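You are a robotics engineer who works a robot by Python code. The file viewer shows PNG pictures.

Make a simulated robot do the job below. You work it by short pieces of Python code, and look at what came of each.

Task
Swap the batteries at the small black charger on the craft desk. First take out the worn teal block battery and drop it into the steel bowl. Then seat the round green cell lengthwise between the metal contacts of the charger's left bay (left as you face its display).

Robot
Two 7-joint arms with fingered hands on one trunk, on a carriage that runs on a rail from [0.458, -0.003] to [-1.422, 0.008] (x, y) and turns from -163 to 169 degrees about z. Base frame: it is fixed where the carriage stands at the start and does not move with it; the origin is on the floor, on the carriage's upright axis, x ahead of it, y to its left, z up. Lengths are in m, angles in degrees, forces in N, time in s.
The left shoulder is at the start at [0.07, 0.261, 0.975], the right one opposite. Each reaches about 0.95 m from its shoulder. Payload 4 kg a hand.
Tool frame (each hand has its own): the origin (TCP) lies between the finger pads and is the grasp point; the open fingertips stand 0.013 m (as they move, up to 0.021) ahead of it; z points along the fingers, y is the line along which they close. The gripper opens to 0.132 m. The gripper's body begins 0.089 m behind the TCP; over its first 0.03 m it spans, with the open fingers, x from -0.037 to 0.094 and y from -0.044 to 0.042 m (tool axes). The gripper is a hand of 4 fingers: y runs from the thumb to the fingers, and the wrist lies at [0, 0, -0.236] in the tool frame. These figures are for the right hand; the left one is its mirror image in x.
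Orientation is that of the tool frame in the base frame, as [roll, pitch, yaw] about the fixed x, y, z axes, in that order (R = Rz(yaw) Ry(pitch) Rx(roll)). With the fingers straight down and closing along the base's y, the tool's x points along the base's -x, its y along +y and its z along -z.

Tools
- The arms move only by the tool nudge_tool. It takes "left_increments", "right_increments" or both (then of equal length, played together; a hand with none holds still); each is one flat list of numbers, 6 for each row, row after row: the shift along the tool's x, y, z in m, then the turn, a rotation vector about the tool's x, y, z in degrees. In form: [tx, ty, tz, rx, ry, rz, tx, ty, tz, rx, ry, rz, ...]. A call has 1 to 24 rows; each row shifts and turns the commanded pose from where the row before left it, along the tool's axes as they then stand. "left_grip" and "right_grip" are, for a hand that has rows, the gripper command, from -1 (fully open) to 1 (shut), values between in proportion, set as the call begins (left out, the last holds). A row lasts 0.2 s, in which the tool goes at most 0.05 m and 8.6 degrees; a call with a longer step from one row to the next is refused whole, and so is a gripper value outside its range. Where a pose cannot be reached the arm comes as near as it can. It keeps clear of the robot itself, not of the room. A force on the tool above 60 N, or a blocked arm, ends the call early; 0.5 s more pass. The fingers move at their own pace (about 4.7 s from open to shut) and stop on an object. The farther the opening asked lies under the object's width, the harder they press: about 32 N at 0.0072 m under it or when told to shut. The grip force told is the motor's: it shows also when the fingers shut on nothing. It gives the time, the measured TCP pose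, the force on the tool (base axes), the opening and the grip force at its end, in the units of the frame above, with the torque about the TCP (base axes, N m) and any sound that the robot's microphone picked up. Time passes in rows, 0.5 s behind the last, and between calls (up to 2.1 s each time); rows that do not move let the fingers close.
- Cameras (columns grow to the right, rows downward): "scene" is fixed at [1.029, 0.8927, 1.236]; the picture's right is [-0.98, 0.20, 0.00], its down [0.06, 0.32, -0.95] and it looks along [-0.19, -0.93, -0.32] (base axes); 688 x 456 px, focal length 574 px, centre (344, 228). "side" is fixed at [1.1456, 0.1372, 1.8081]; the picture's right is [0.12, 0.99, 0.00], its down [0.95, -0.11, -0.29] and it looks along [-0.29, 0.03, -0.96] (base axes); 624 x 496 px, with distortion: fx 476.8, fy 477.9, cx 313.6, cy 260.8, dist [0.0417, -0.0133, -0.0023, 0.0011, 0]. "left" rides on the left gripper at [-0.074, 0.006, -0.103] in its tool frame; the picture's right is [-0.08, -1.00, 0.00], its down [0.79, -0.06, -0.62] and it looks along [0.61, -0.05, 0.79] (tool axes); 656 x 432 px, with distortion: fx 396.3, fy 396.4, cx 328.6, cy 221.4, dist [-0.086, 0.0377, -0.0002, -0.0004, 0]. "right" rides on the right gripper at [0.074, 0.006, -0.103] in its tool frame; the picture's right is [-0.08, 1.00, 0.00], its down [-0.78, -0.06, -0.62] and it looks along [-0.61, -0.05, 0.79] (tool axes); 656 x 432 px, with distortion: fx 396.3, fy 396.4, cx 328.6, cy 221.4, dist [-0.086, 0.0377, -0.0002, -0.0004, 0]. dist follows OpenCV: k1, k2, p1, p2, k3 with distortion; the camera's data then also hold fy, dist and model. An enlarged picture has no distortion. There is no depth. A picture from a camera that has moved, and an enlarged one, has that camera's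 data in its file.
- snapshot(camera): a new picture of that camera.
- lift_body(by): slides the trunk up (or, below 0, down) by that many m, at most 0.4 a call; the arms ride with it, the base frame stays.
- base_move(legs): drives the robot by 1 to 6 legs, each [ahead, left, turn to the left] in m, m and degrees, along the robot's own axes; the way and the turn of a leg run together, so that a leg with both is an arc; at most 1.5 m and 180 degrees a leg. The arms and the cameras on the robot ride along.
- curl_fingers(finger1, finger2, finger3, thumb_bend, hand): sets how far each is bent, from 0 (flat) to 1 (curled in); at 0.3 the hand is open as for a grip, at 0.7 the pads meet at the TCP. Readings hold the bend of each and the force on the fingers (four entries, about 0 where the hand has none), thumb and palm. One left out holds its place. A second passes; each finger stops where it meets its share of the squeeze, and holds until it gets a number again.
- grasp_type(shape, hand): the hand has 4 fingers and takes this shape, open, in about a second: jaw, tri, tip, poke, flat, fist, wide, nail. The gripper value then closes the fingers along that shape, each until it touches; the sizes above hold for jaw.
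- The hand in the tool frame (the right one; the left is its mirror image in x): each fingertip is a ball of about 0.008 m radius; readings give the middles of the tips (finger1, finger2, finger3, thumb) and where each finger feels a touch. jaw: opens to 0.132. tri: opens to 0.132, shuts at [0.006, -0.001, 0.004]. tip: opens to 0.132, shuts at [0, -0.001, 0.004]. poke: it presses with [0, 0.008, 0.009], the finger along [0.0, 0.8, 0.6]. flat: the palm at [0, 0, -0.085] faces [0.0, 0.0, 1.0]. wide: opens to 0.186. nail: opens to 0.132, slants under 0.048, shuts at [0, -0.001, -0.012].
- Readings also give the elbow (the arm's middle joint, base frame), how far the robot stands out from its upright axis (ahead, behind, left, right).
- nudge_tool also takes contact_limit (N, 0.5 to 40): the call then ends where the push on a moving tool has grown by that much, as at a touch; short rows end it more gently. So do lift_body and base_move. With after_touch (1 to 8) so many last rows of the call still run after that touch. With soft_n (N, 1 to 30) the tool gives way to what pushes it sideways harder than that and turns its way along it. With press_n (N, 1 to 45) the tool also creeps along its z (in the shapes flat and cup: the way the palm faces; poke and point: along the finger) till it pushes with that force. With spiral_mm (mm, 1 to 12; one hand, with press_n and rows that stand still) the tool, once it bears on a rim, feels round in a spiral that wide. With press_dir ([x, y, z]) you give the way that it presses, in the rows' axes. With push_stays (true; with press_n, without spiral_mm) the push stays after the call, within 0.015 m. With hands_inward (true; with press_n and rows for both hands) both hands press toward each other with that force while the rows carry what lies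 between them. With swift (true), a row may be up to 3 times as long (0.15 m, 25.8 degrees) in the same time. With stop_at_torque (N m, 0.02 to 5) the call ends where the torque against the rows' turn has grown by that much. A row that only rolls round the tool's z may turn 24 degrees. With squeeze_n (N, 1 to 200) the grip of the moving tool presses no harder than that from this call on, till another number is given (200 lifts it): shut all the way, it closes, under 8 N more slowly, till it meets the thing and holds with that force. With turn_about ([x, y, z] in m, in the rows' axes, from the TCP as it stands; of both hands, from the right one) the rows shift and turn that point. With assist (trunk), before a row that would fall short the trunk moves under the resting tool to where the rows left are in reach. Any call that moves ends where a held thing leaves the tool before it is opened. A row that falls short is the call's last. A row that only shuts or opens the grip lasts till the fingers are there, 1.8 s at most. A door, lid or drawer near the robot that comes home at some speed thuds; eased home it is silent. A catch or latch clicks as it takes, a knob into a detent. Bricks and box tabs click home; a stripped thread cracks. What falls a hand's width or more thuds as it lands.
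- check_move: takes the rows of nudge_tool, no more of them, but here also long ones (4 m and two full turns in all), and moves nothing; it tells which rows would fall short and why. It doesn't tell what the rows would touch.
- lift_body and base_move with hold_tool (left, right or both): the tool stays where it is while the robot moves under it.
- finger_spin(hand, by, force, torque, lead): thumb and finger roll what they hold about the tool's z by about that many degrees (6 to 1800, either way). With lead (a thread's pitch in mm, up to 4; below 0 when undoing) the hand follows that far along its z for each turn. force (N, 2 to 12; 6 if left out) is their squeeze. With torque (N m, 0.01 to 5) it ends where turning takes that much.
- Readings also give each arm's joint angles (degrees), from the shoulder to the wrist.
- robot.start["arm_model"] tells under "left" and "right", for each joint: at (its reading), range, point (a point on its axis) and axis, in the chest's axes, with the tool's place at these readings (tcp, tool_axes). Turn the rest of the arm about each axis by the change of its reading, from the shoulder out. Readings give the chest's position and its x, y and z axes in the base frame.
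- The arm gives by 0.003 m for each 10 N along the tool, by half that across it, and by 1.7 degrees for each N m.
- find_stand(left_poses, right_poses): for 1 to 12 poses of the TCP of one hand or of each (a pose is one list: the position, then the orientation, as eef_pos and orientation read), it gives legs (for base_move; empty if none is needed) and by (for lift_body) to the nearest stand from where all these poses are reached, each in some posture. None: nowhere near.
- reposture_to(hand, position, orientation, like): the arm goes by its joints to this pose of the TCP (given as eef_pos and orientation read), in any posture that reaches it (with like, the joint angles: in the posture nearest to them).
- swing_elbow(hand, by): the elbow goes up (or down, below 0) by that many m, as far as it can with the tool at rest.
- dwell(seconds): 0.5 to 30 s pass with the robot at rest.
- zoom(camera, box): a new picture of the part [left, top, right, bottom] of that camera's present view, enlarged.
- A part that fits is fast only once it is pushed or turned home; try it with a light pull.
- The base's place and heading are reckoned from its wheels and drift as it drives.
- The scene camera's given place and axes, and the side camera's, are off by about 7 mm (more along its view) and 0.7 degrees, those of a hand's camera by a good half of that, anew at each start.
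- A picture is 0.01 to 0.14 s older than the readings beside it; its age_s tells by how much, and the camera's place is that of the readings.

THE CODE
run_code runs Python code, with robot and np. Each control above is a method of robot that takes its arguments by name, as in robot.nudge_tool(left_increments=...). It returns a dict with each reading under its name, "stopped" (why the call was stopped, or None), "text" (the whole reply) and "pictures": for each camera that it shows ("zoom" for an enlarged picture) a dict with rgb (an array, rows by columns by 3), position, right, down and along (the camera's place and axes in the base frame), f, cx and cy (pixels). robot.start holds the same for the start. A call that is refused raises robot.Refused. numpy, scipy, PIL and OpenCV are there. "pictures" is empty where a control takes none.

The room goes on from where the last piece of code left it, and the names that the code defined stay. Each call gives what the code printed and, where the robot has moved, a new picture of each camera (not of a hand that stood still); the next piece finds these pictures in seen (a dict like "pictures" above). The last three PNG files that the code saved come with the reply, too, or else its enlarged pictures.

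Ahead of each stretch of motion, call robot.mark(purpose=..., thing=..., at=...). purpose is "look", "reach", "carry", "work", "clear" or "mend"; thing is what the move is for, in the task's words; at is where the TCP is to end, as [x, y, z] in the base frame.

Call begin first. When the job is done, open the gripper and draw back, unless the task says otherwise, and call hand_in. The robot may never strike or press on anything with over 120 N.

Request:
begin()

```text
The code runs in /workdir/runs/start0.
time_s: 0.0
left_eef_pos: [0.5908, 0.3316, 1.0687]
left_orientation: [180.0, 0.0, 180.0]
left_wrist_force: [0.0, 0.4, 0.1]
left_wrist_torque: [0.0, -0.02, 0.02]
left_finger_gap: 0.1319
left_gripper_force: 0.1
left_shape: jaw
left_bend: [0.3, 0.3, 0.3, 0.3]
left_finger forces: [0.1, 0.1, 0.0, 0.0, 0.0, 0.1]
left_fingertips: [[-0.0234, 0.0737, 0.0052], [0.0003, 0.0742, 0.0055], [0.0237, 0.074, 0.005], [0.0001, -0.0766, 0.0045]]
left_joint angles: [126.3, 37.7, -101.0, 56.5, -72.0, 115.2, -69.9]
left_elbow: [0.3233, 0.4671, 1.1565]
right_eef_pos: [0.6403, -0.202, 0.9993]
right_orientation: [179.9, 0.0, -180.0]
right_wrist_force: [0.3, 0.6, -0.1]
right_wrist_torque: [0.0, 0.03, -0.02]
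right_finger_gap: 0.1319
right_gripper_force: 0.0
right_shape: jaw
right_bend: [0.3, 0.3, 0.3, 0.3]
right_finger forces: [0.0, 0.0, 0.0, 0.0, 0.1, 0.0]
right_fingertips: [[0.023, 0.0734, 0.0049], [-0.0006, 0.0743, 0.0045], [-0.0226, 0.0737, 0.005], [0.0004, -0.0748, 0.004]]
right_joint angles: [108.7, 24.2, -78.8, 53.2, -87.0, 115.2, 121.4]
right_elbow: [0.4018, -0.3841, 1.0943]
trunk travel left (down, up): [-0.452, 0.488]
robot x, y, heading: [0.0035, -0.0009, -0.2]
stands out: [0.728, 1.633, 0.536, 0.461]
chest position: [-0.0006, 0.0011, 0.9759]
chest axes: [[1.0, 0.0, 0.0], [0.0, 1.0, 0.0], [0.0, 0.0, 1.0]]
at 0 s; pictures: scene, right, left, side
```

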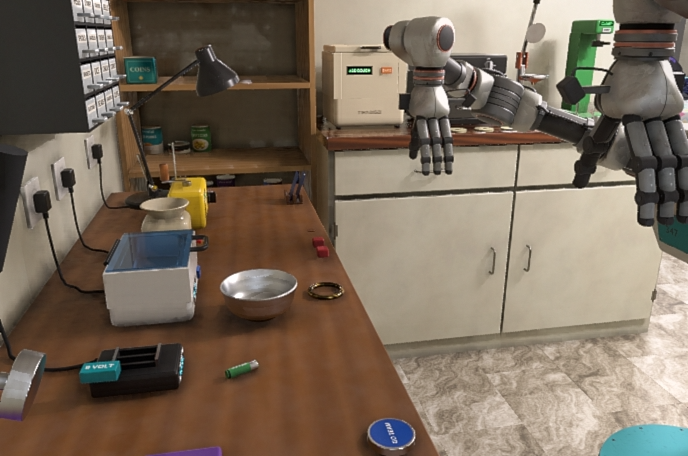

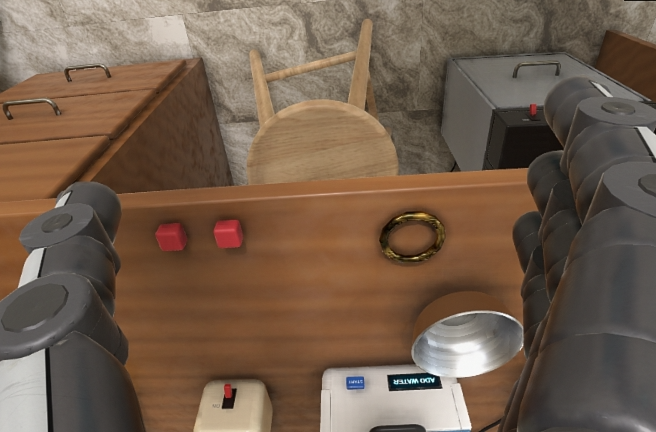

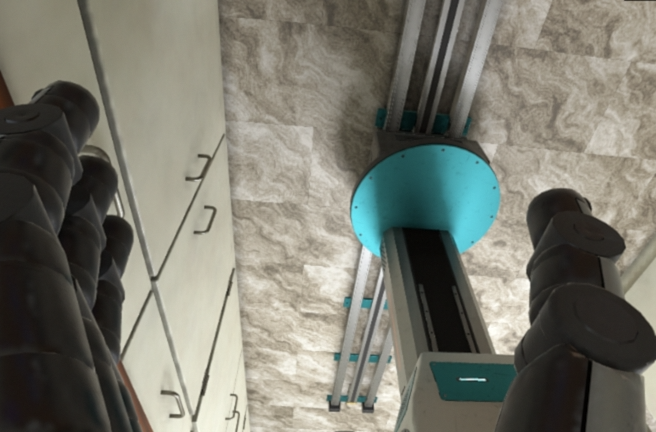

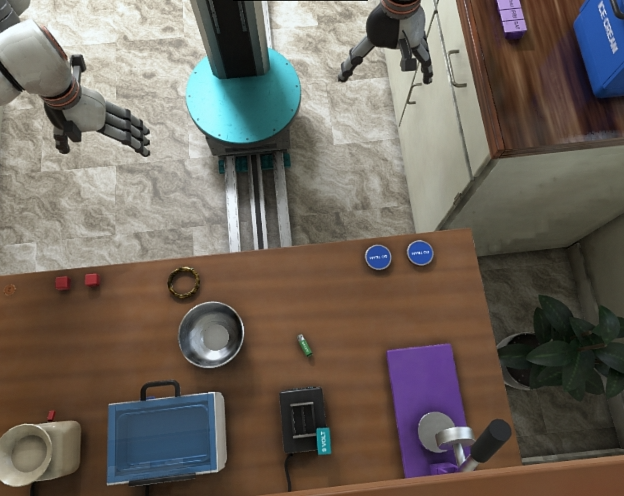

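```python
from PIL import Image
import json
print(robot.start.keys())
print(robot.start['arm_model'])
def save(p,name):
    Image.fromarray(np.asarray(p['rgb']).astype(np.uint8)).save(name)
Z={}
def zoom(cam,box,name):
    r=robot.zoom(camera=cam,box=box)
    p=r['pictures']['zoom']; save(p,name+'.png'); Z[name]=p
    print(name,{k:v for k,v in p.items() if k!='rgb'},p['rgb'].shape)
    return p
zoom('side',[260,375,360,465],'s1')
zoom('scene',[70,325,200,410],'c1')
zoom('side',[280,325,330,365],'s2')
for k,p in robot.start['pictures'].items(): print(k,{a:b for a,b in p.items() if a!='rgb'})
```

```text
dict_keys(['stopped', 'text', 'time_s', 'left_eef_pos', 'left_orientation', 'left_wrist_force', 'left_wrist_torque', 'left_finger_gap', 'left_gripper_force', 'left_shape', 'left_bend', 'left_finger forces', 'left_fingertips', 'left_joint angles', 'left_elbow', 'right_eef_pos', 'right_orientation', 'right_wrist_force', 'right_wrist_torque', 'right_finger_gap', 'right_gripper_force', 'right_shape', 'right_bend', 'right_finger forces', 'right_fingertips', 'right_joint angles', 'right_elbow', 'trunk travel left (down, up)', 'robot x, y, heading', 'stands out', 'chest position', 'chest axes', 'pictures', 'arm_model'])
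{'left': {'at': [126.27, 37.74, -101.05, 56.52, -72.02, 115.16, -69.94], 'range': [[-66.0, 170.0], [-23.0, 147.0], [-147.0, 147.0], [2.0, 144.0], [-164.0, 164.0], [-115.0, 115.0], [-172.0, 172.0]], 'point': [[0.07, 0.1879, 0.0], [0.07, 0.261, 0.0], [0.1413, 0.3294, 0.0523], [0.3263, 0.4647, 0.1806], [0.4225, 0.4614, 0.2343], [0.5914, 0.3309, 0.3299], [0.5914, 0.3309, 0.2749]], 'axis': [[0.0, -1.0, 0.0], [-0.5915, 0.0, 0.8063], [-0.6376, -0.612, -0.4678], [0.486, 0.1516, -0.8607], [-0.8503, 0.3098, -0.4255], [0.3423, 0.9396, 0.0], [-0.0004, 0.0001, 1.0]], 'slides': [False, False, False, False, False, False, False], 'tcp': [0.5915, 0.3309, 0.0936], 'tool_axes': [[-1.0, -0.0007, -0.0004], [-0.0007, 1.0, -0.0001], [0.0004, -0.0001, -1.0]]}, 'right': {'at': [108.68, 24.16, -78.81, 53.19, -87.03, 115.16, 121.38], 'range': [[-66.0, 170.0], [-23.0, 147.0], [-147.0, 147.0], [2.0, 144.0], [-164.0, 164.0], [-115.0, 115.0], [-172.0, 172.0]], 'point': [[0.07, -0.1879, 0.0], [0.07, -0.261, 0.0], [0.1666, -0.3068, 0.0327], [0.402, -0.3855, 0.1187], [0.4994, -0.3628, 0.1651], [0.6393, -0.2016, 0.2606], [0.6393, -0.2016, 0.2056]], 'axis': [[0.0, -1.0, 0.0], [0.3203, 0.0, -0.9473], [0.8643, -0.4093, 0.2922], [-0.3894, -0.177, 0.9039], [0.7727, 0.4713, 0.4252], [-0.5208, 0.8537, 0.0001], [0.0, 0.0, -1.0]], 'slides': [False, False, False, False, False, False, False], 'tcp': [0.6393, -0.2016, 0.0243], 'tool_axes': [[-1.0, 0.0, 0.0], [0.0, 1.0, 0.0], [0.0, 0.0, -1.0]]}}
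s1 {'position': array([1.1456, 0.1372, 1.8081]), 'right': array([0.1177, 0.9931, 0.    ]), 'down': array([ 0.951 , -0.1127, -0.2878]), 'along': array([-0.2858,  0.0339, -0.9577]), 'f': 2659.6, 'cx': 332.3, 'cy': -635.1, 'age_s': 0.126} (497, 624, 3)
c1 {'position': array([1.029 , 0.8927, 1.236 ]), 'right': array([-0.9795,  0.2013,  0.    ]), 'down': array([ 0.0648,  0.3153, -0.9468]), 'along': array([-0.1905, -0.9274, -0.3219]), 'f': 3038.4, 'cx': 1450.1, 'cy': -510.3, 'age_s': 0.124} (456, 688, 3)
s2 {'position': array([1.1456, 0.1372, 1.8081]), 'right': array([0.1177, 0.9931, 0.    ]), 'down': array([ 0.951 , -0.1127, -0.2878]), 'along': array([-0.2858,  0.0339, -0.9577]), 'f': 5944.3, 'cx': 419.4, 'cy': -798.8, 'age_s': 0.126} (497, 624, 3)
scene {'position': array([1.029 , 0.8927, 1.236 ]), 'right': array([-0.9795,  0.2013,  0.    ]), 'down': array([ 0.0648,  0.3153, -0.9468]), 'along': array([-0.1905, -0.9274, -0.3219]), 'f': 574.1, 'cx': 344.0, 'cy': 228.0, 'age_s': 0.124}
right {'position': array([ 0.5649, -0.1961,  1.1012]), 'right': array([7.77e-02, 9.97e-01, 4.00e-04]), 'down': array([ 0.7861, -0.0614,  0.6152]), 'along': array([ 0.6133, -0.0475, -0.7884]), 'f': 396.3, 'cx': 328.6, 'cy': 221.4, 'fy': 396.4, 'dist': array([-0.086 ,  0.0377, -0.0002, -0.0004,  0.    ]), 'model': 'radial', 'age_s': 0.11}
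left {'position': array([0.6668, 0.3367, 1.1719]), 'right': array([ 7.790e-02, -9.969e-01, -1.000e-04]), 'down': array([-0.7845, -0.0614,  0.6171]), 'along': array([-0.6152, -0.048 , -0.7869]), 'f': 396.3, 'cx': 328.6, 'cy': 221.4, 'fy': 396.4, 'dist': array([-0.086 ,  0.0377, -0.0002, -0.0004,  0.    ]), 'model': 'radial', 'age_s': 0.121}
side {'position': array([1.1456, 0.1372, 1.8081]), 'right': array([0.1177, 0.9931, 0.    ]), 'down': array([ 0.951 , -0.1127, -0.2878]), 'along': array([-0.2858,  0.0339, -0.9577]), 'f': 476.8, 'cx': 313.6, 'cy': 260.8, 'fy': 477.9, 'dist': array([ 0.0417, -0.0133, -0.0023,  0.0011,  0.    ]), 'model': 'radial', 'age_s': 0.126}
at 0 s; pictures: s1.png, c1.png, s2.png
```

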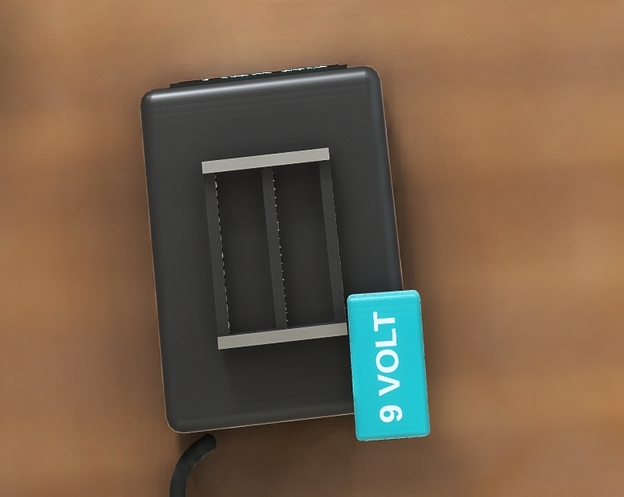

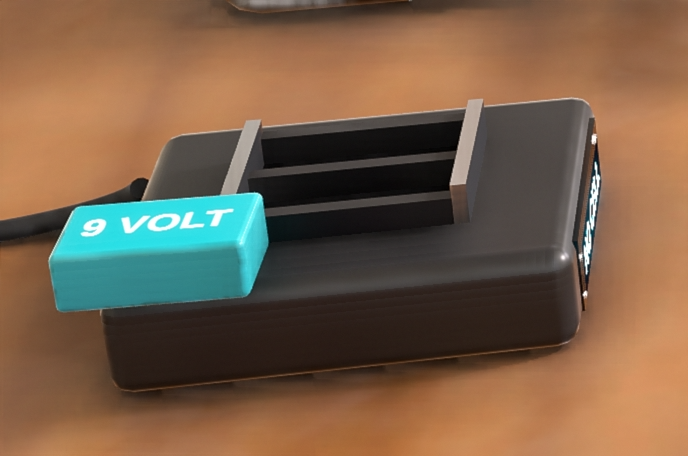

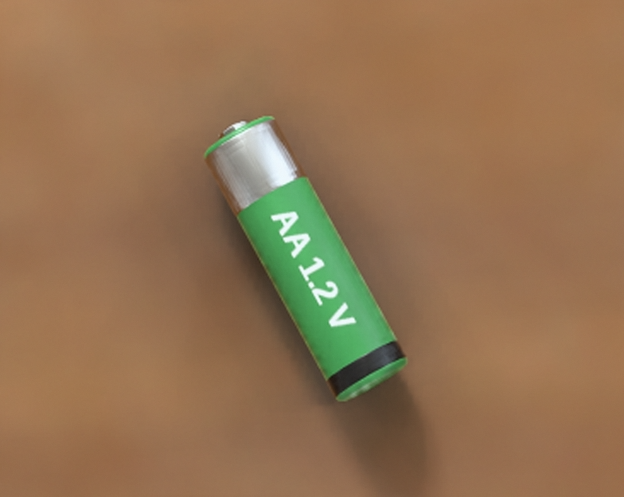

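```python
import cv2
def ray(p,u,v):
    if 'dist' in p:
        K=np.array([[p['f'],0,p['cx']],[0,p['fy'],p['cy']],[0,0,1]])
        x,y=cv2.undistortPoints(np.array([[[u,v]]],float),K,np.array(p['dist']))[0,0]
    else:
        x=(u-p['cx'])/p['f'];y=(v-p['cy'])/p['f']
    d=np.array(p['right'])*x+np.array(p['down'])*y+np.array(p['along'])
    return np.array(p['position']),d/np.linalg.norm(d)
def tri(*obs):
    A=np.zeros((3,3));b=np.zeros(3);rs=[]
    for p,u,v in obs:
        o,d=ray(p,u,v);M=np.eye(3)-np.outer(d,d);A+=M;b+=M@o;rs.append((o,M))
    X=np.linalg.solve(A,b)
    return X.round(4),[round(float(np.linalg.norm(M@(X-o))),4) for o,M in rs]
def onz(p,u,v,z):
    o,d=ray(p,u,v);return (o+d*(z-o[2])/d[2]).round(4)
def proj(p,X):
    d=np.array(X)-p['position'];x=d@p['right']/(d@p['along']);y=d@p['down']/(d@p['along'])
    if 'dist' in p:
        k1,k2,p1,p2,k3=p['dist'];r2=x*x+y*y;s=1+k1*r2+k2*r2*r2
        x,y=x*s+2*p1*x*y+p2*(r2+2*x*x),y*s+p1*(r2+2*y*y)+2*p2*x*y
        return np.array([p['cx']+p['f']*x,p['cy']+p['fy']*y])
    return np.array([p['cx']+p['f']*x,p['cy']+p['f']*y])
s1,c1=Z['s1'],Z['c1']
for n,a,b in [('front contact -y front',(202,162),(483,99)),('front contact +y front',(329,148),(466,184)),('front contact +y inner',(330,160),(451,185)),('rear contact -y outer',(219,349),(247,121)),('rear -y inner',(218,337),(262,120)),
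  ('9v front +y top',(419,291),(247,243)),('9v rear +y top',(429,435),(50,257)),('9v rear -y top',(357,440),(73,206)),('9v front -y top',(347,295),(262,193))]:
    print(n,tri((s1,*a),(c1,*b)))
zoom('scene',[215,350,270,386],'c2')
zoom('scene',[205,255,325,335],'c3')
zoom('side',[160,290,260,375],'s3')
```

```text
front contact -y front (array([1.1421, 0.0905, 0.794 ]), [0.0029, 0.0029])
front contact +y front (array([1.1425, 0.1371, 0.7945]), [0.0027, 0.0027])
front contact +y inner (array([1.1465, 0.137 , 0.7945]), [0.0025, 0.0025])
rear contact -y outer (array([1.2062, 0.0899, 0.794 ]), [0.0025, 0.0025])
rear -y inner (array([1.2022, 0.09  , 0.7939]), [0.0025, 0.0025])
9v front +y top (array([1.1945, 0.1634, 0.7991]), [0.002, 0.002])
9v rear +y top (array([1.2426, 0.1608, 0.7995]), [0.002, 0.002])
9v rear -y top (array([1.2418, 0.1355, 0.799 ]), [0.0026, 0.0026])
9v front -y top (array([1.1938, 0.1378, 0.7985]), [0.003, 0.003])
c2 {'position': array([1.029 , 0.8927, 1.236 ]), 'right': array([-0.9795,  0.2013,  0.    ]), 'down': array([ 0.0648,  0.3153, -0.9468]), 'along': array([-0.1905, -0.9274, -0.3219]), 'f': 7181.6, 'cx': 1613.7, 'cy': -1523.3, 'age_s': 0.124} (456, 688, 3)
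c3 {'position': array([1.029 , 0.8927, 1.236 ]), 'right': array([-0.9795,  0.2013,  0.    ]), 'down': array([ 0.0648,  0.3153, -0.9468]), 'along': array([-0.1905, -0.9274, -0.3219]), 'f': 3272.4, 'cx': 794.3, 'cy': -153.9, 'age_s': 0.124} (456, 688, 3)
s3 {'position': array([1.1456, 0.1372, 1.8081]), 'right': array([0.1177, 0.9931, 0.    ]), 'down': array([ 0.951 , -0.1127, -0.2878]), 'along': array([-0.2858,  0.0339, -0.9577]), 'f': 2796.3, 'cx': 918.1, 'cy': -171.1, 'age_s': 0.126} (497, 624, 3)
at 0 s; pictures: c2.png, c3.png, s3.png
```

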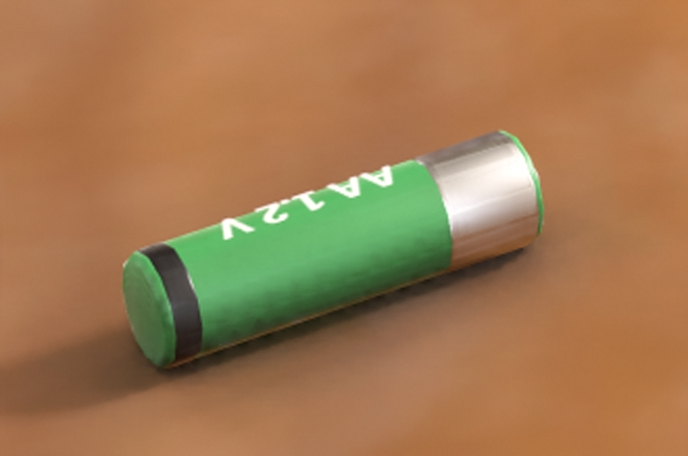

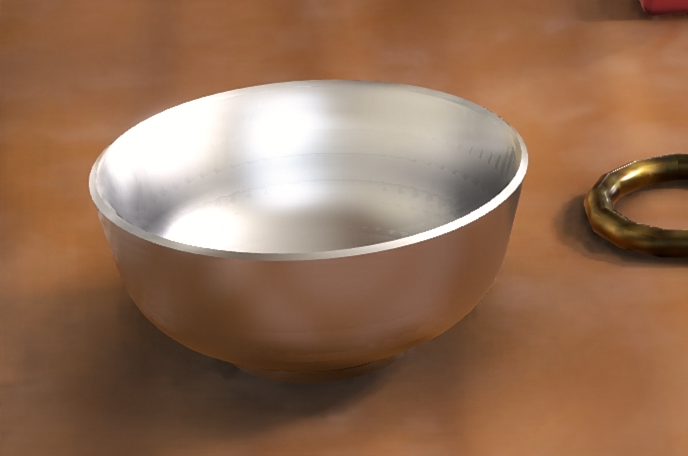

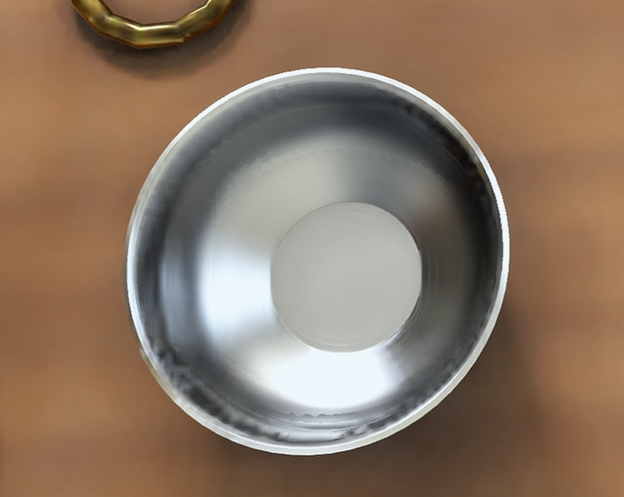

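```python
s2,c2,s3,c3=Z['s2'],Z['c2'],Z['s3'],Z['c3']
a=tri((s2,373,380),(c2,148,310));b=tri((s2,239,135),(c2,518,185));print('cell ends',a,b,np.linalg.norm(a[0]-b[0]))
print('bowl rim',tri((s3,318,261),(c3,309,168)))
for uv in [(127,270),(510,250),(330,68),(305,455)]: print(onz(s3,*uv,0.805))
print('charger corners')
for uv in [(140,92),(379,65),(168,434)]: print(onz(s1,*uv,0.778))
print(onz(c1,120,390,0.753),onz(c1,575,343,0.753))
zoom('scene',[0,0,344,228],'c4')
zoom('scene',[0,228,344,456],'c5')
zoom('side',[330,280,600,496],'s4')
```

```text
cell ends (array([1.0476, 0.1414, 0.7597]), [0.0034, 0.0034]) (array([1.003 , 0.1228, 0.7597]), [0.0037, 0.0037]) 0.048323079372076624
bowl rim (array([ 0.9857, -0.0583,  0.8105]), [0.0034, 0.0034])
[ 0.9765 -0.1276  0.805 ]
[0.9855 0.0089 0.805 ]
[ 0.9115 -0.0513  0.805 ]
[ 1.0488 -0.068   0.805 ]
charger corners
[1.1115 0.0689 0.778 ]
[1.1123 0.1588 0.778 ]
[1.2312 0.0674 0.778 ]
[1.2354 0.1534 0.753 ] [1.1192 0.1558 0.753 ]
c4 {'position': array([1.029 , 0.8927, 1.236 ]), 'right': array([-0.9795,  0.2013,  0.    ]), 'down': array([ 0.0648,  0.3153, -0.9468]), 'along': array([-0.1905, -0.9274, -0.3219]), 'f': 1148.2, 'cx': 688.0, 'cy': 456.0, 'age_s': 0.124} (456, 688, 3)
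c5 {'position': array([1.029 , 0.8927, 1.236 ]), 'right': array([-0.9795,  0.2013,  0.    ]), 'down': array([ 0.0648,  0.3153, -0.9468]), 'along': array([-0.1905, -0.9274, -0.3219]), 'f': 1148.2, 'cx': 688.0, 'cy': 0.0, 'age_s': 0.124} (456, 688, 3)
s4 {'position': array([1.1456, 0.1372, 1.8081]), 'right': array([0.1177, 0.9931, 0.    ]), 'down': array([ 0.951 , -0.1127, -0.2878]), 'along': array([-0.2858,  0.0339, -0.9577]), 'f': 1105.8, 'cx': -34.2, 'cy': -44.5, 'age_s': 0.126} (497, 624, 3)
at 0 s; pictures: c4.png, c5.png, s4.png
```

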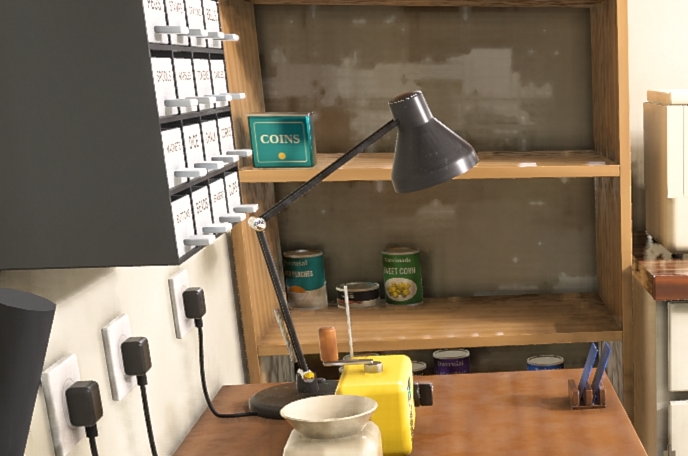

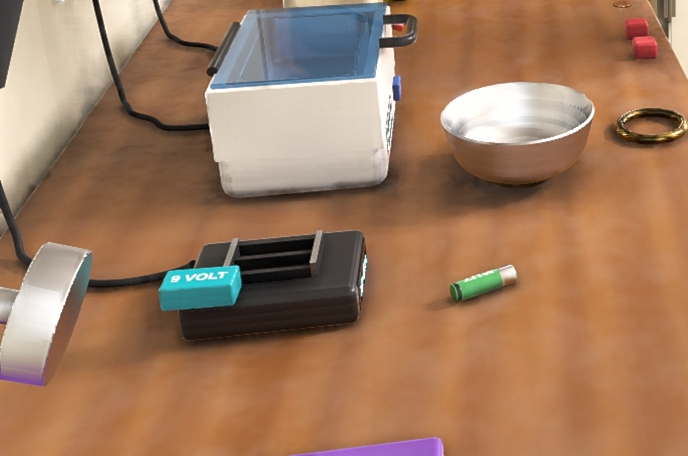

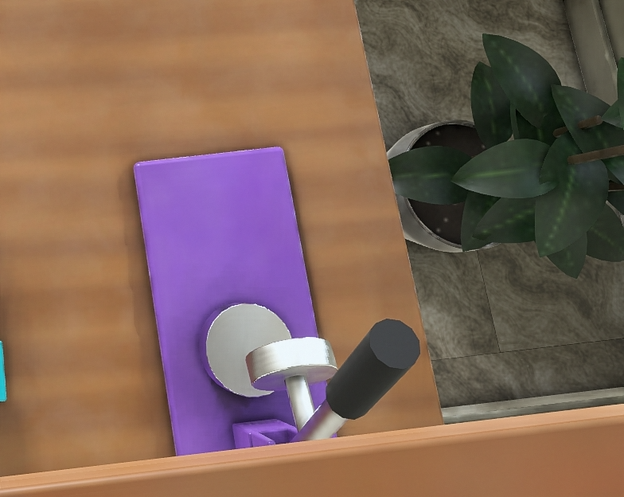

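```python
s4,c4,c5=Z['s4'],Z['c4'],Z['c5']
print('lever tip',tri((s4,393,343),(c4,15,300)))
print('die',tri((s4,292,350),(c5,65,315)))
print('desk back edge',onz(c5,0,235,0.753),onz(c5,150,5,0.753),onz(c4,222,385,0.753))
sc=robot.start['pictures']['scene'];sd=robot.start['pictures']['side']
print('desk front edge',onz(sd,0,275,0.753),onz(sd,470,229,0.753))
def onx(p,u,v,x):
    o,d=ray(p,u,v);return (o+d*(x-o[0])/d[0]).round(3)
for x in (1.15,1.2,1.25,1.3):
    print(x,'cab near bottom corner',onx(c4,178,265,x),'far',onx(c4,232,228,x),'shelf',onx(s4,0,470,x),onx(s4,624,404,x))
print('cab at left edge',onx(c4,0,268,1.39))
print('counter corner',onz(sd,495,155,0.92),onz(sd,466,0,0.92))
from scipy.spatial.transform import Rotation as Rot, Slerp
AM=robot.start['arm_model']
def fk(hand,q):
    m=AM[hand];R=np.eye(3);t=np.zeros(3);pts=[]
    for i in range(7):
        p=np.array(m['point'][i]);ax=np.array(m['axis'][i]);ax=ax/np.linalg.norm(ax)
        pts.append(R@p+t)
        Ri=Rot.from_rotvec(ax*np.radians(q[i]-m['at'][i])).as_matrix()
        t=R@(p-Ri@p)+t;R=R@Ri
    return R@np.array(m['tcp'])+t,R@np.array(m['tool_axes']).T,np.array(pts)
P=[[1.22,0.149,0.795],[1.22,0.149,0.88],[0.985,-0.058,0.82],[1.025,0.132,0.765],[1.174,0.124,0.80]]
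Y=[-3,-3,-3,22,0]
for hand in('left','right'):
  for y0 in (180,0):
    poses=[p+[180,0,((y0+y+180)%360)-180] for p,y in zip(P,Y)]
    r=robot.find_stand(**{hand+'_poses':poses});print(hand,y0,r['text'])
```

```text
lever tip (array([1.2055, 0.375 , 1.1438]), [0.0017, 0.0017])
die (array([1.2213, 0.3777, 0.9207]), [0.002, 0.002])
desk back edge [ 1.4127 -0.0285  0.753 ] [ 1.4271 -0.6189  0.753 ] [ 1.4014 -0.9938  0.753 ]
desk front edge [ 0.7816 -0.5335  0.753 ] [0.797  0.5477 0.753 ]
1.15 cab near bottom corner [1.15  0.339 1.151] far [1.15  0.195 1.149] shelf [1.15  0.138 1.778] [1.15  0.152 1.78 ]
1.2 cab near bottom corner [1.2   0.111 1.116] far [ 1.2   -0.093  1.113] shelf [1.2   0.141 1.438] [1.2   0.323 1.464]
1.25 cab near bottom corner [ 1.25  -0.118  1.081] far [ 1.25  -0.381  1.077] shelf [1.25  0.145 1.097] [1.25  0.493 1.148]
1.3 cab near bottom corner [ 1.3   -0.347  1.045] far [ 1.3   -0.669  1.041] shelf [1.3   0.149 0.757] [1.3   0.663 0.832]
cab at left edge [ 1.39  -0.136  1.08 ]
counter corner [0.6993 0.5667 0.92  ] [0.3076 0.5858 0.92  ]
left 180 legs: [[0.455, -0.0027, 0.0], [0.0, 0.0, -30.0]]
by: 0.1
left 0 legs: [[0.455, -0.0027, 0.0], [0.0, 0.0, -30.0]]
by: 0.1
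right 180 legs: [[0.45, -0.0027, 0.0], [0.0, 0.0, 60.0]]
by: 0.0
right 0 legs: [[0.45, -0.0027, 0.0], [0.0, 0.0, 60.0]]
by: 0.0
at 0 s; pictures: scene, side
```

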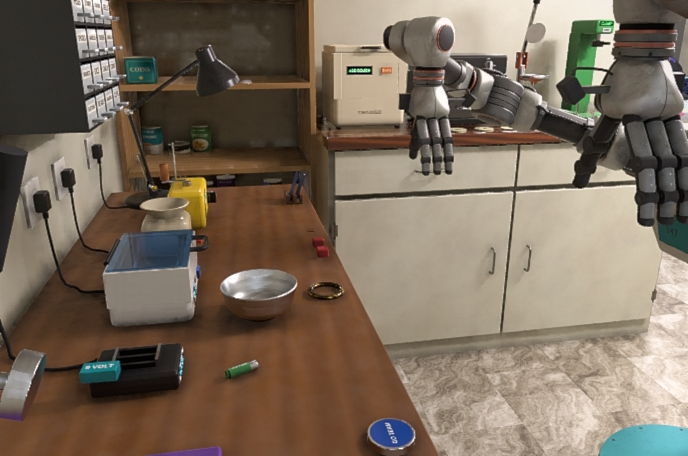

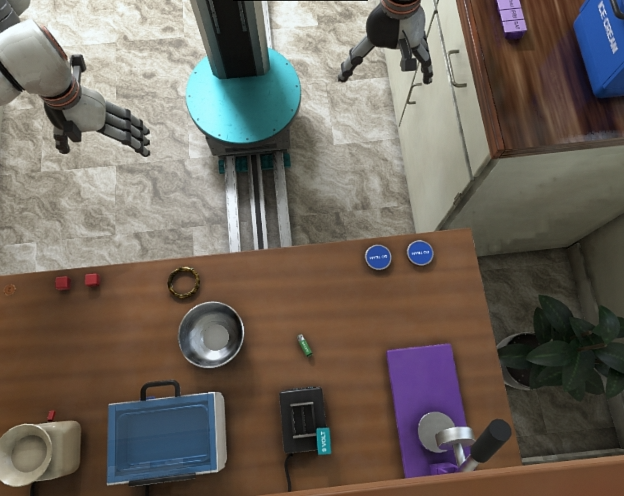

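```python
def show(r):
    global last
    last=r
    for k in ['stopped','time_s','left_eef_pos','left_orientation','left_wrist_force','left_wrist_torque','left_finger_gap','left_gripper_force','left_finger forces','left_fingertips','left_joint angles','left_elbow','robot x, y, heading','chest position']:
        print(k,r.get(k))
    ex=[l for l in r['text'].split('\n') if not l.startswith(('left_','right_','time_s','chest','robot x','stands','trunk'))]
    print(ex)
robot.mark(purpose='reach',thing='worn teal block battery',at=[1.08,0.165,1.07])
r=robot.lift_body(by=0.16,hold_tool='left');show(r)
if not r['stopped']:
    r=robot.base_move(legs=[[0.42,0,-15]]);show(r)
```

```text
stopped None
time_s 3.1
left_eef_pos [0.5908, 0.3316, 1.0684]
left_orientation [180.0, 0.0, 180.0]
left_wrist_force [-0.3, -0.2, -0.5]
left_wrist_torque [0.02, 0.01, 0.0]
left_finger_gap 0.1319
left_gripper_force 0.0
left_finger forces [0.0, 0.0, 0.1, 0.1, 0.0, 0.0]
left_fingertips [[-0.0234, 0.0737, 0.0052], [0.0003, 0.0742, 0.0055], [0.0237, 0.074, 0.005], [0.0001, -0.0766, 0.0045]]
left_joint angles [115.0, 47.5, -103.1, 76.4, -75.0, 99.3, -61.8]
left_elbow [0.321, 0.5153, 1.242]
robot x, y, heading [0.0035, -0.0009, -0.2]
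chest position [0.0013, 0.0006, 1.1345]
[]
stopped None
time_s 5.8
left_eef_pos [1.0798, 0.1543, 1.0702]
left_orientation [180.0, 0.1, 164.1]
left_wrist_force [-0.3, 0.6, 0.8]
left_wrist_torque [0.01, -0.04, 0.03]
left_finger_gap 0.1319
left_gripper_force 0.1
left_finger forces [0.1, 0.1, 0.0, 0.0, 0.0, 0.1]
left_fingertips [[-0.0234, 0.0737, 0.0052], [0.0003, 0.0742, 0.0055], [0.0237, 0.074, 0.005], [0.0001, -0.0766, 0.0045]]
left_joint angles [115.1, 47.5, -103.1, 76.4, -75.0, 99.3, -61.8]
left_elbow [0.8716, 0.4037, 1.2437]
robot x, y, heading [0.422, 0.0006, -16.0]
chest position [0.4202, -0.0025, 1.1332]
[]
at 6 s; pictures: scene, right, left, side
```

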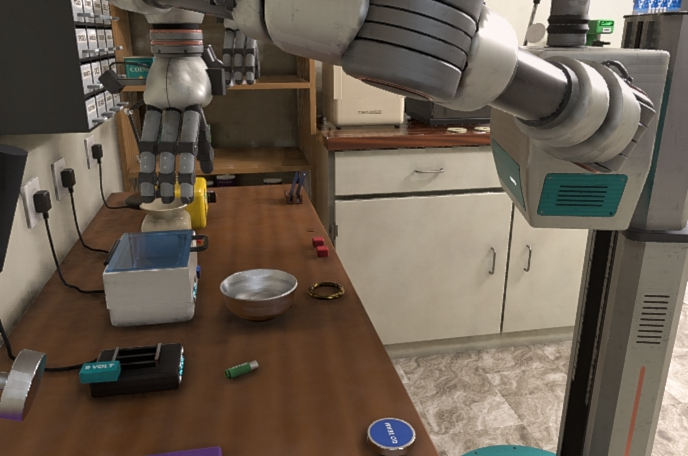

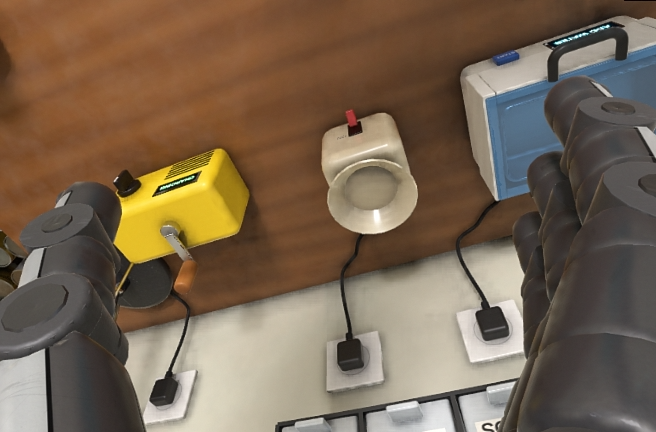

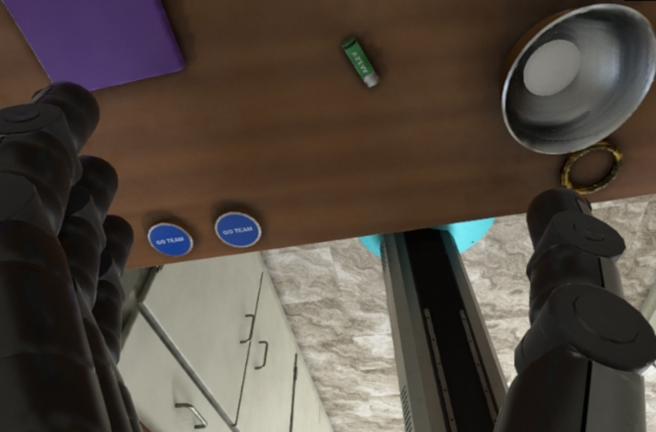

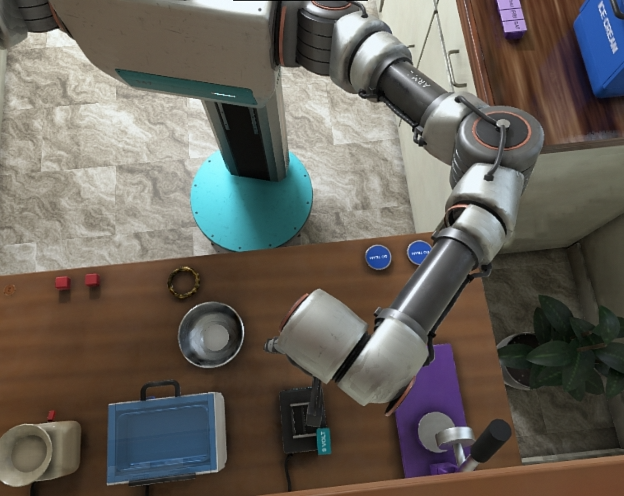

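```python
zoom('left',[320,25,400,100],'l0')
R0=np.diag([-1.,1,-1])
def ori(yaw,tilt): return Rot.from_euler('z',yaw,degrees=True).as_matrix()@Rot.from_euler('y',-tilt,degrees=True).as_matrix()@R0
def pose(r=None):
    r=r or last
    return np.array(r['left_eef_pos']),Rot.from_euler('xyz',r['left_orientation'],degrees=True).as_matrix()
cmd=list(pose())
def rows_from(ps,Rs,start=None):
    p,R=start or cmd;out=[]
    for q,S in zip(ps,Rs):
        out+=list(R.T@(q-p))+list(Rot.from_matrix(R.T@S).as_rotvec(degrees=True));p,R=q,S
    return [float(x) for x in out]
def path(pts,R1,n,ease=True):
    # bezier through control points, eased
    p0,Ra=cmd;C=[np.array(p0)]+[np.array(p,float) for p in pts]
    sl=Slerp([0,1],Rot.from_matrix([Ra,R1]));ps=[];Rs=[]
    for i in range(1,n+1):
        t=i/n
        s=0.35*t+0.65*(0.5-0.5*np.cos(np.pi*t)) if ease else t
        s=min(s,1.0);c=C
        while len(c)>1:c=[(1-s)*a+s*b for a,b in zip(c[:-1],c[1:])]
        ps.append(c[0]);Rs.append(sl(s).as_matrix())
    return ps,Rs
def gv(w): return float(1-2*w/0.132)
def go(pts,R1=None,n=8,ease=True,**kw):
    global cmd
    if R1 is None:R1=cmd[1]
    ps,Rs=path(pts,R1,n,ease)
    r=robot.nudge_tool(left_increments=rows_from(ps,Rs),**kw);show(r)
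    cmd=list(pose(r)) if r['stopped'] else [ps[-1],Rs[-1]]
    return r
R9=ori(-3,20);g9=np.array([1.219,0.149,0.793])
pre=g9-0.075*R9[:,2]
ps,Rs=path([pre],R9,12)
ck=robot.check_move(left_increments=rows_from(ps+[g9],Rs+[R9]));print(ck['text'])
```

```text
l0 {'position': array([1.1536, 0.14  , 1.1734]), 'right': array([-1.989e-01, -9.800e-01, -5.000e-04]), 'down': array([-0.7744,  0.1569,  0.613 ]), 'along': array([-0.6006,  0.1223, -0.7901]), 'f': 2211.3, 'cx': 148.3, 'cy': 1119.7, 'age_s': 0.117} (437, 656, 3)
every row is in reach
left fingertips at the last pose, as now bent (base frame): [[1.247, 0.221, 0.795], [1.225, 0.222, 0.787], [1.204, 0.223, 0.779], [1.217, 0.072, 0.788]]
at 6 s; pictures: scene, side, l0.png
```

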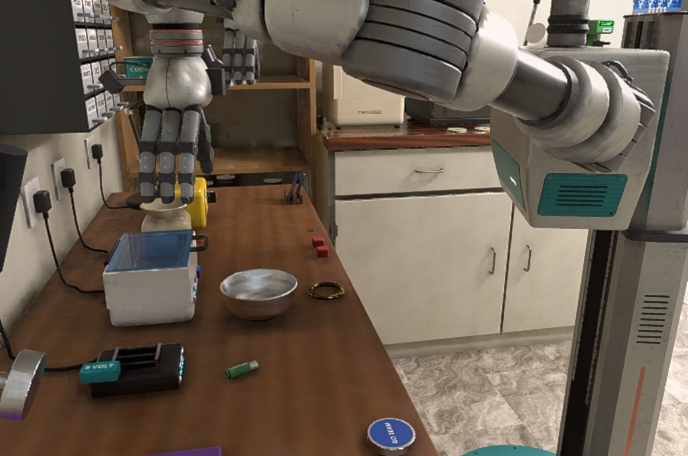

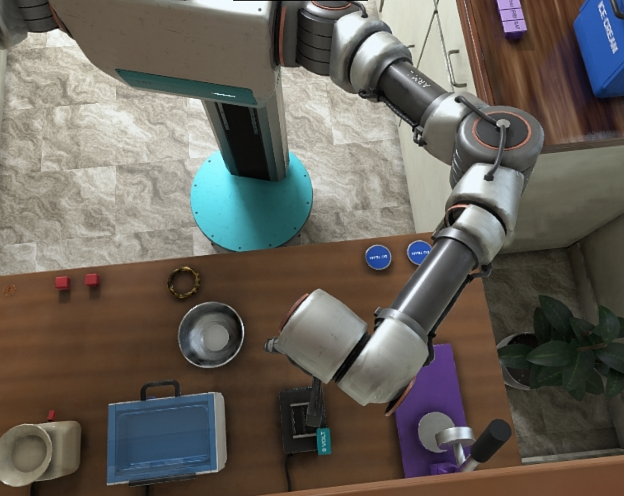

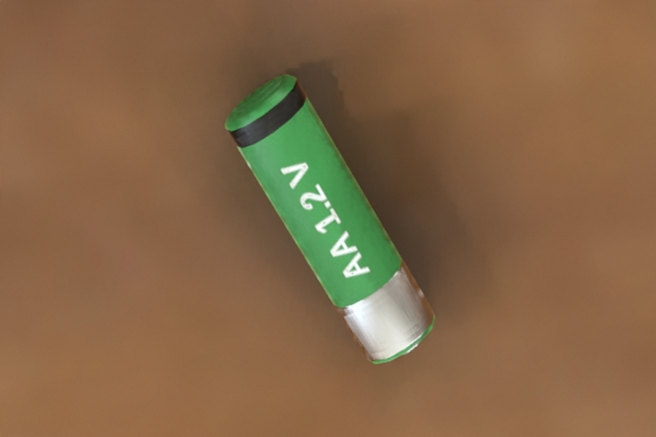

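```python
l0=Z['l0']
print(onz(l0,260,101,0.760),onz(l0,402,338,0.760))
robot.mark(purpose='reach',thing='worn teal block battery',at=[float(x) for x in g9])
r=robot.grasp_type(shape='tip',hand='left');show(r)
r=go([pre],R9,13,left_grip=gv(0.042))
zoom('left',[150,40,500,300],'l1')
zoom('scene',[50,270,220,410],'c6')
```

```text
[1.0557 0.1402 0.76  ] [1.01   0.1213 0.76  ]
stopped None
time_s 6.8
left_eef_pos [1.0832, 0.1543, 1.0675]
left_orientation [180.0, 0.0, 164.1]
left_wrist_force [-0.2, -0.8, -0.4]
left_wrist_torque [0.01, -0.03, 0.01]
left_finger_gap 0.132
left_gripper_force 0.1
left_finger forces [0.0, 0.0, 0.1, 0.1, 0.0, 0.1]
left_fingertips [[-0.0229, 0.1, -0.0094], [0.0003, 0.0742, 0.0055], [0.0229, 0.1003, -0.009], [-0.0002, -0.0758, 0.0029]]
left_joint angles [115.1, 47.5, -103.1, 76.4, -75.0, 99.3, -61.8]
left_elbow [0.8738, 0.4087, 1.2434]
robot x, y, heading [0.4254, -0.0026, -15.5]
chest position [0.4215, -0.0025, 1.1346]
[]
stopped None
time_s 9.8
left_eef_pos [1.1935, 0.1484, 0.8605]
left_orientation [-179.9, 20.0, 177.1]
left_wrist_force [0.4, 0.1, 0.5]
left_wrist_torque [0.01, -0.03, -0.03]
left_finger_gap 0.0421
left_gripper_force 0.1
left_finger forces [0.0, 0.1, 0.0, 0.0, 0.0, 0.0]
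left_fingertips [[-0.0225, 0.1011, -0.0104], [0.0007, 0.0284, 0.0045], [0.0229, 0.1003, -0.009], [0.0001, -0.0297, 0.0031]]
left_joint angles [96.6, 46.5, -107.6, 74.1, -95.8, 64.0, -46.4]
left_elbow [0.8974, 0.3942, 1.155]
robot x, y, heading [0.4254, -0.0026, -15.5]
chest position [0.4214, -0.0025, 1.135]
["left joints allow a turn about the tool's z of: [120.0, -220.0]"]
l1 {'position': array([1.2314, 0.1524, 0.9838]), 'right': array([ 0.0201, -0.9994,  0.0279]), 'down': array([-0.9498, -0.0103,  0.3127]), 'along': array([-0.3123, -0.0328, -0.9494]), 'f': 649.1, 'cx': 333.9, 'cy': 306.0, 'age_s': 0.127} (437, 656, 3)
c6 {'position': array([1.029 , 0.8927, 1.236 ]), 'right': array([-0.9795,  0.2013,  0.    ]), 'down': array([ 0.0648,  0.3153, -0.9468]), 'along': array([-0.1905, -0.9274, -0.3219]), 'f': 1870.0, 'cx': 1024.7, 'cy': -136.8, 'age_s': 0.13} (456, 688, 3)
at 10 s; pictures: scene, left, side, l1.png, c6.png
```

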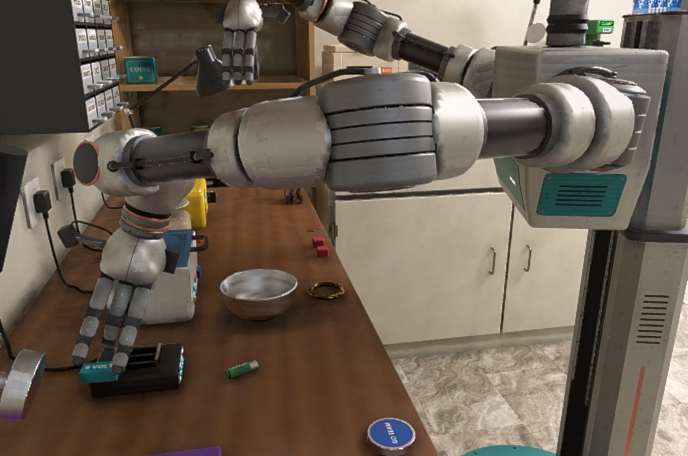

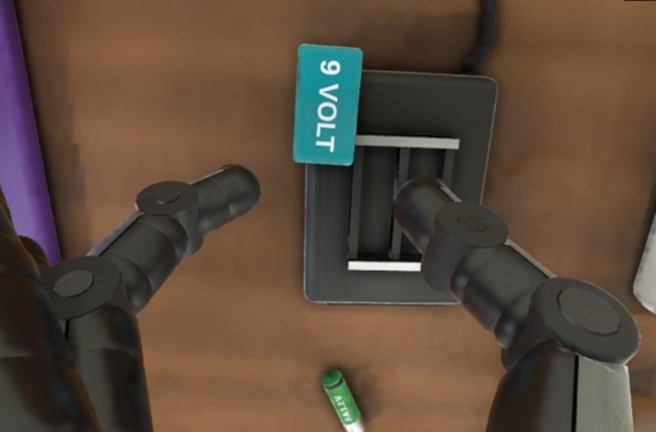

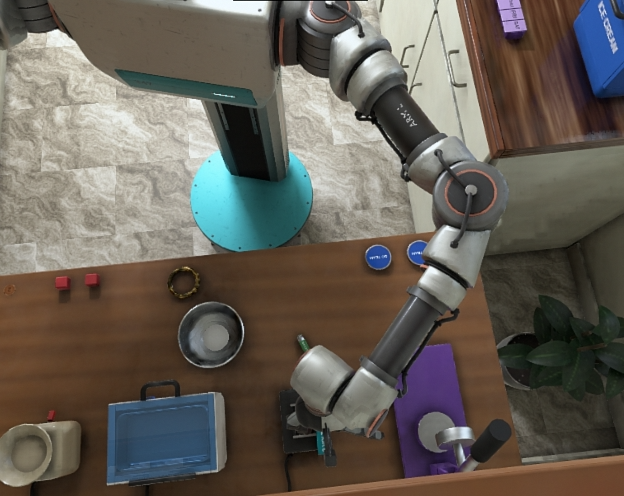

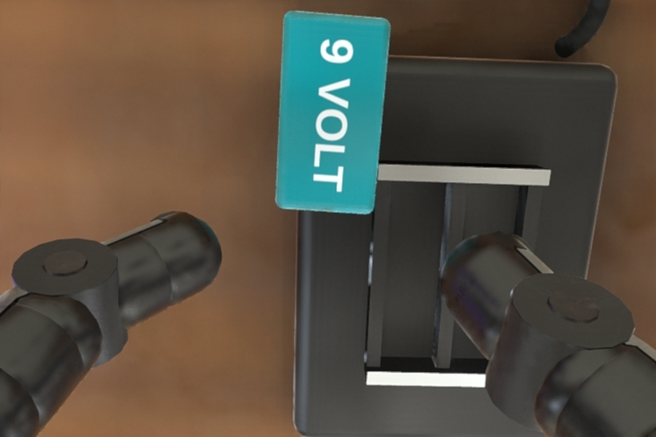

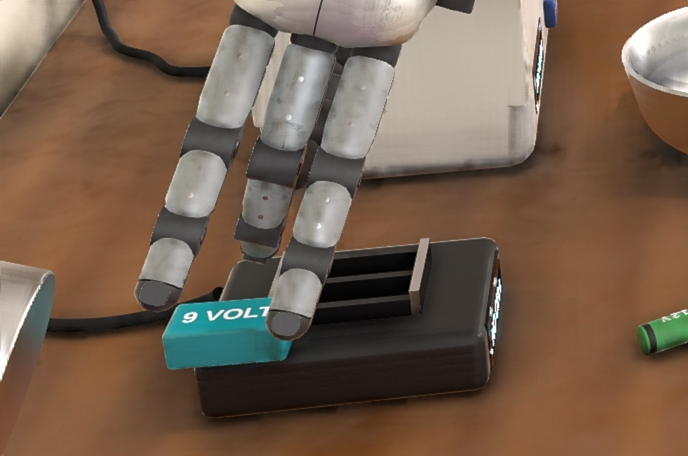

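```python
l1=Z['l1'];L1=seen['left'];pose1=pose()
p,R=pose()
for t in last['left_fingertips']:
    X=p+R@np.array(t);print(X.round(4),proj(l1,X).round(1),'r',0.008*l1['f']/((X-l1['position'])@l1['along']),proj(Z['c6'],X).round(1))
for z in (0.79,0.795,0.80):
    c=[onz(l1,*uv,z) for uv in [(285,10),(391,18),(374,215),(274,208)]]
    print(z,np.mean(c,0),[round(np.linalg.norm(c[i]-c[(i+1)%4]),4) for i in range(4)])
    c=[onz(l1,*uv,z-0.005) for uv in [(551,170),(549,186),(366,372),(366,385)]];print(c)
zoom('left',[330,120,480,285],'l2')
zoom('left',[200,140,470,250],'l3')
zoom('left',[280,30,380,175],'l4')
```

```text
[1.2162 0.2485 0.8778] [-296.7  180.7] r 50.80186563606211 [160.  272.4]
[1.1958 0.1767 0.856 ] [193.  274.3] r 39.44182033614216 [262.5 222.2]
[1.1741 0.2498 0.861 ] [-170.   380.3] r 39.539323562309505 [288.1 302.1]
[1.1929 0.1187 0.8576] [477.5 293.4] r 39.06463511408272 [292.8 152. ]
0.79 [1.22465  0.147725 0.79    ] [np.float64(0.0291), np.float64(0.0547), np.float64(0.03), np.float64(0.0543)]
[array([1.2103, 0.0803, 0.785 ]), array([1.2055, 0.0803, 0.785 ]), array([1.1429, 0.1343, 0.785 ]), array([1.1381, 0.1342, 0.785 ])]
0.795 [1.224825 0.147825 0.795   ] [np.float64(0.0283), np.float64(0.0533), np.float64(0.0292), np.float64(0.053)]
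[array([1.2109, 0.0821, 0.79  ]), array([1.2061, 0.0821, 0.79  ]), array([1.1451, 0.1348, 0.79  ]), array([1.1405, 0.1346, 0.79  ])]
0.8 [1.225    0.147925 0.8     ] [np.float64(0.0276), np.float64(0.0519), np.float64(0.0285), np.float64(0.0515)]
[array([1.2114, 0.0839, 0.795 ]), array([1.2068, 0.0839, 0.795 ]), array([1.1474, 0.1352, 0.795 ]), array([1.1428, 0.1351, 0.795 ])]
l2 {'position': array([1.2314, 0.1524, 0.9838]), 'right': array([ 0.0201, -0.9994,  0.0279]), 'down': array([-0.9498, -0.0103,  0.3127]), 'along': array([-0.3123, -0.0328, -0.9494]), 'f': 1033.5, 'cx': 125.2, 'cy': 269.0, 'age_s': 0.127} (437, 656, 3)
l3 {'position': array([1.2314, 0.1524, 0.9838]), 'right': array([ 0.0201, -0.9994,  0.0279]), 'down': array([-0.9498, -0.0103,  0.3127]), 'along': array([-0.3123, -0.0328, -0.9494]), 'f': 950.6, 'cx': 311.9, 'cy': 282.8, 'age_s': 0.127} (437, 656, 3)
l4 {'position': array([1.2314, 0.1524, 0.9838]), 'right': array([ 0.0201, -0.9994,  0.0279]), 'down': array([-0.9498, -0.0103,  0.3127]), 'along': array([-0.3123, -0.0328, -0.9494]), 'f': 1164.7, 'cx': 323.5, 'cy': 573.7, 'age_s': 0.127} (437, 656, 3)
at 10 s; pictures: l2.png, l3.png, l4.png
```

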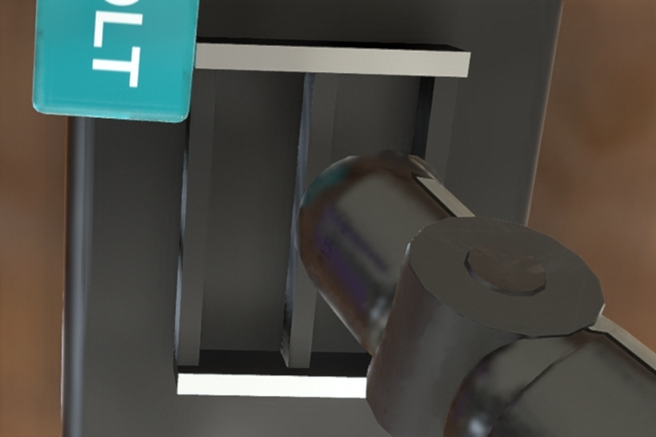

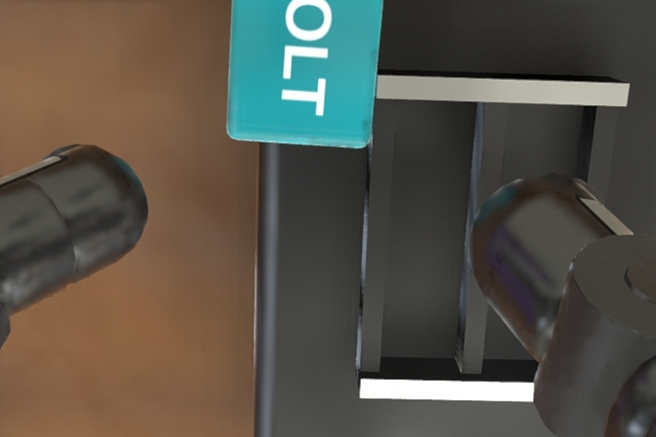

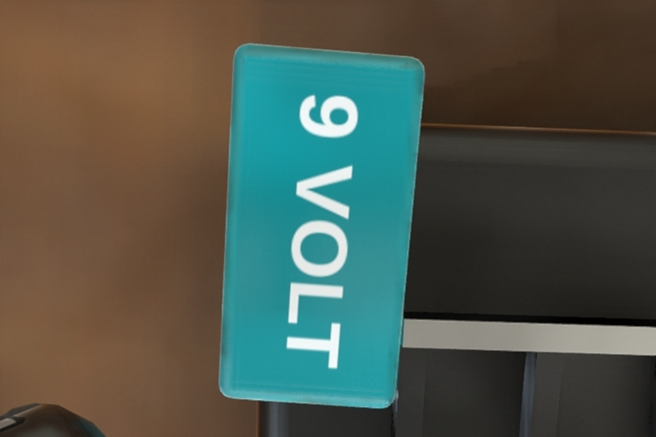

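```python
zoom('scene',[60,335,140,388],'c7')
zoom('side',[340,400,410,456],'s5')
zoom('left',[300,350,390,431],'l5')
for t in last['left_fingertips']:
    X=p+R@np.array(t);print(proj(Z['c7'],X).round(1),0.008*Z['c7']['f']/((X-sc['position'])@sc['along']),proj(Z['s5'],X).round(1),0.008*Z['s5']['f']/((X-sd['position'])@sd['along']))
```

```text
c7 {'position': array([1.029 , 0.8927, 1.236 ]), 'right': array([-0.9795,  0.2013,  0.    ]), 'down': array([ 0.0648,  0.3153, -0.9468]), 'along': array([-0.1905, -0.9274, -0.3219]), 'f': 4937.4, 'cx': 2442.4, 'cy': -920.1, 'age_s': 0.13} (456, 688, 3)
s5 {'position': array([1.1456, 0.1372, 1.8081]), 'right': array([0.1177, 0.9931, 0.    ]), 'down': array([ 0.951 , -0.1127, -0.2878]), 'along': array([-0.2858,  0.0339, -0.9577]), 'f': 4264.8, 'cx': -234.3, 'cy': -1238.8, 'age_s': 0.132} (497, 624, 3)
l5 {'position': array([1.2314, 0.1524, 0.9838]), 'right': array([ 0.0201, -0.9994,  0.0279]), 'down': array([-0.9498, -0.0103,  0.3127]), 'along': array([-0.3123, -0.0328, -0.9494]), 'f': 2040.0, 'cx': 241.0, 'cy': -668.0, 'age_s': 0.127} (437, 656, 3)
[159.3 160.3] 58.33845557279023 [345.3 333.3] 39.01340915445084
[430.   27.8] 52.347761117686645 [-20.1 266.9] 37.958983412977936
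[497.6 238.8] 57.30430446588117 [309.9 116.9] 37.79355555301133
[ 510.  -157.6] 48.861149127732986 [-295.3  287.3] 38.07288900630381
at 10 s; pictures: c7.png, s5.png, l5.png
```

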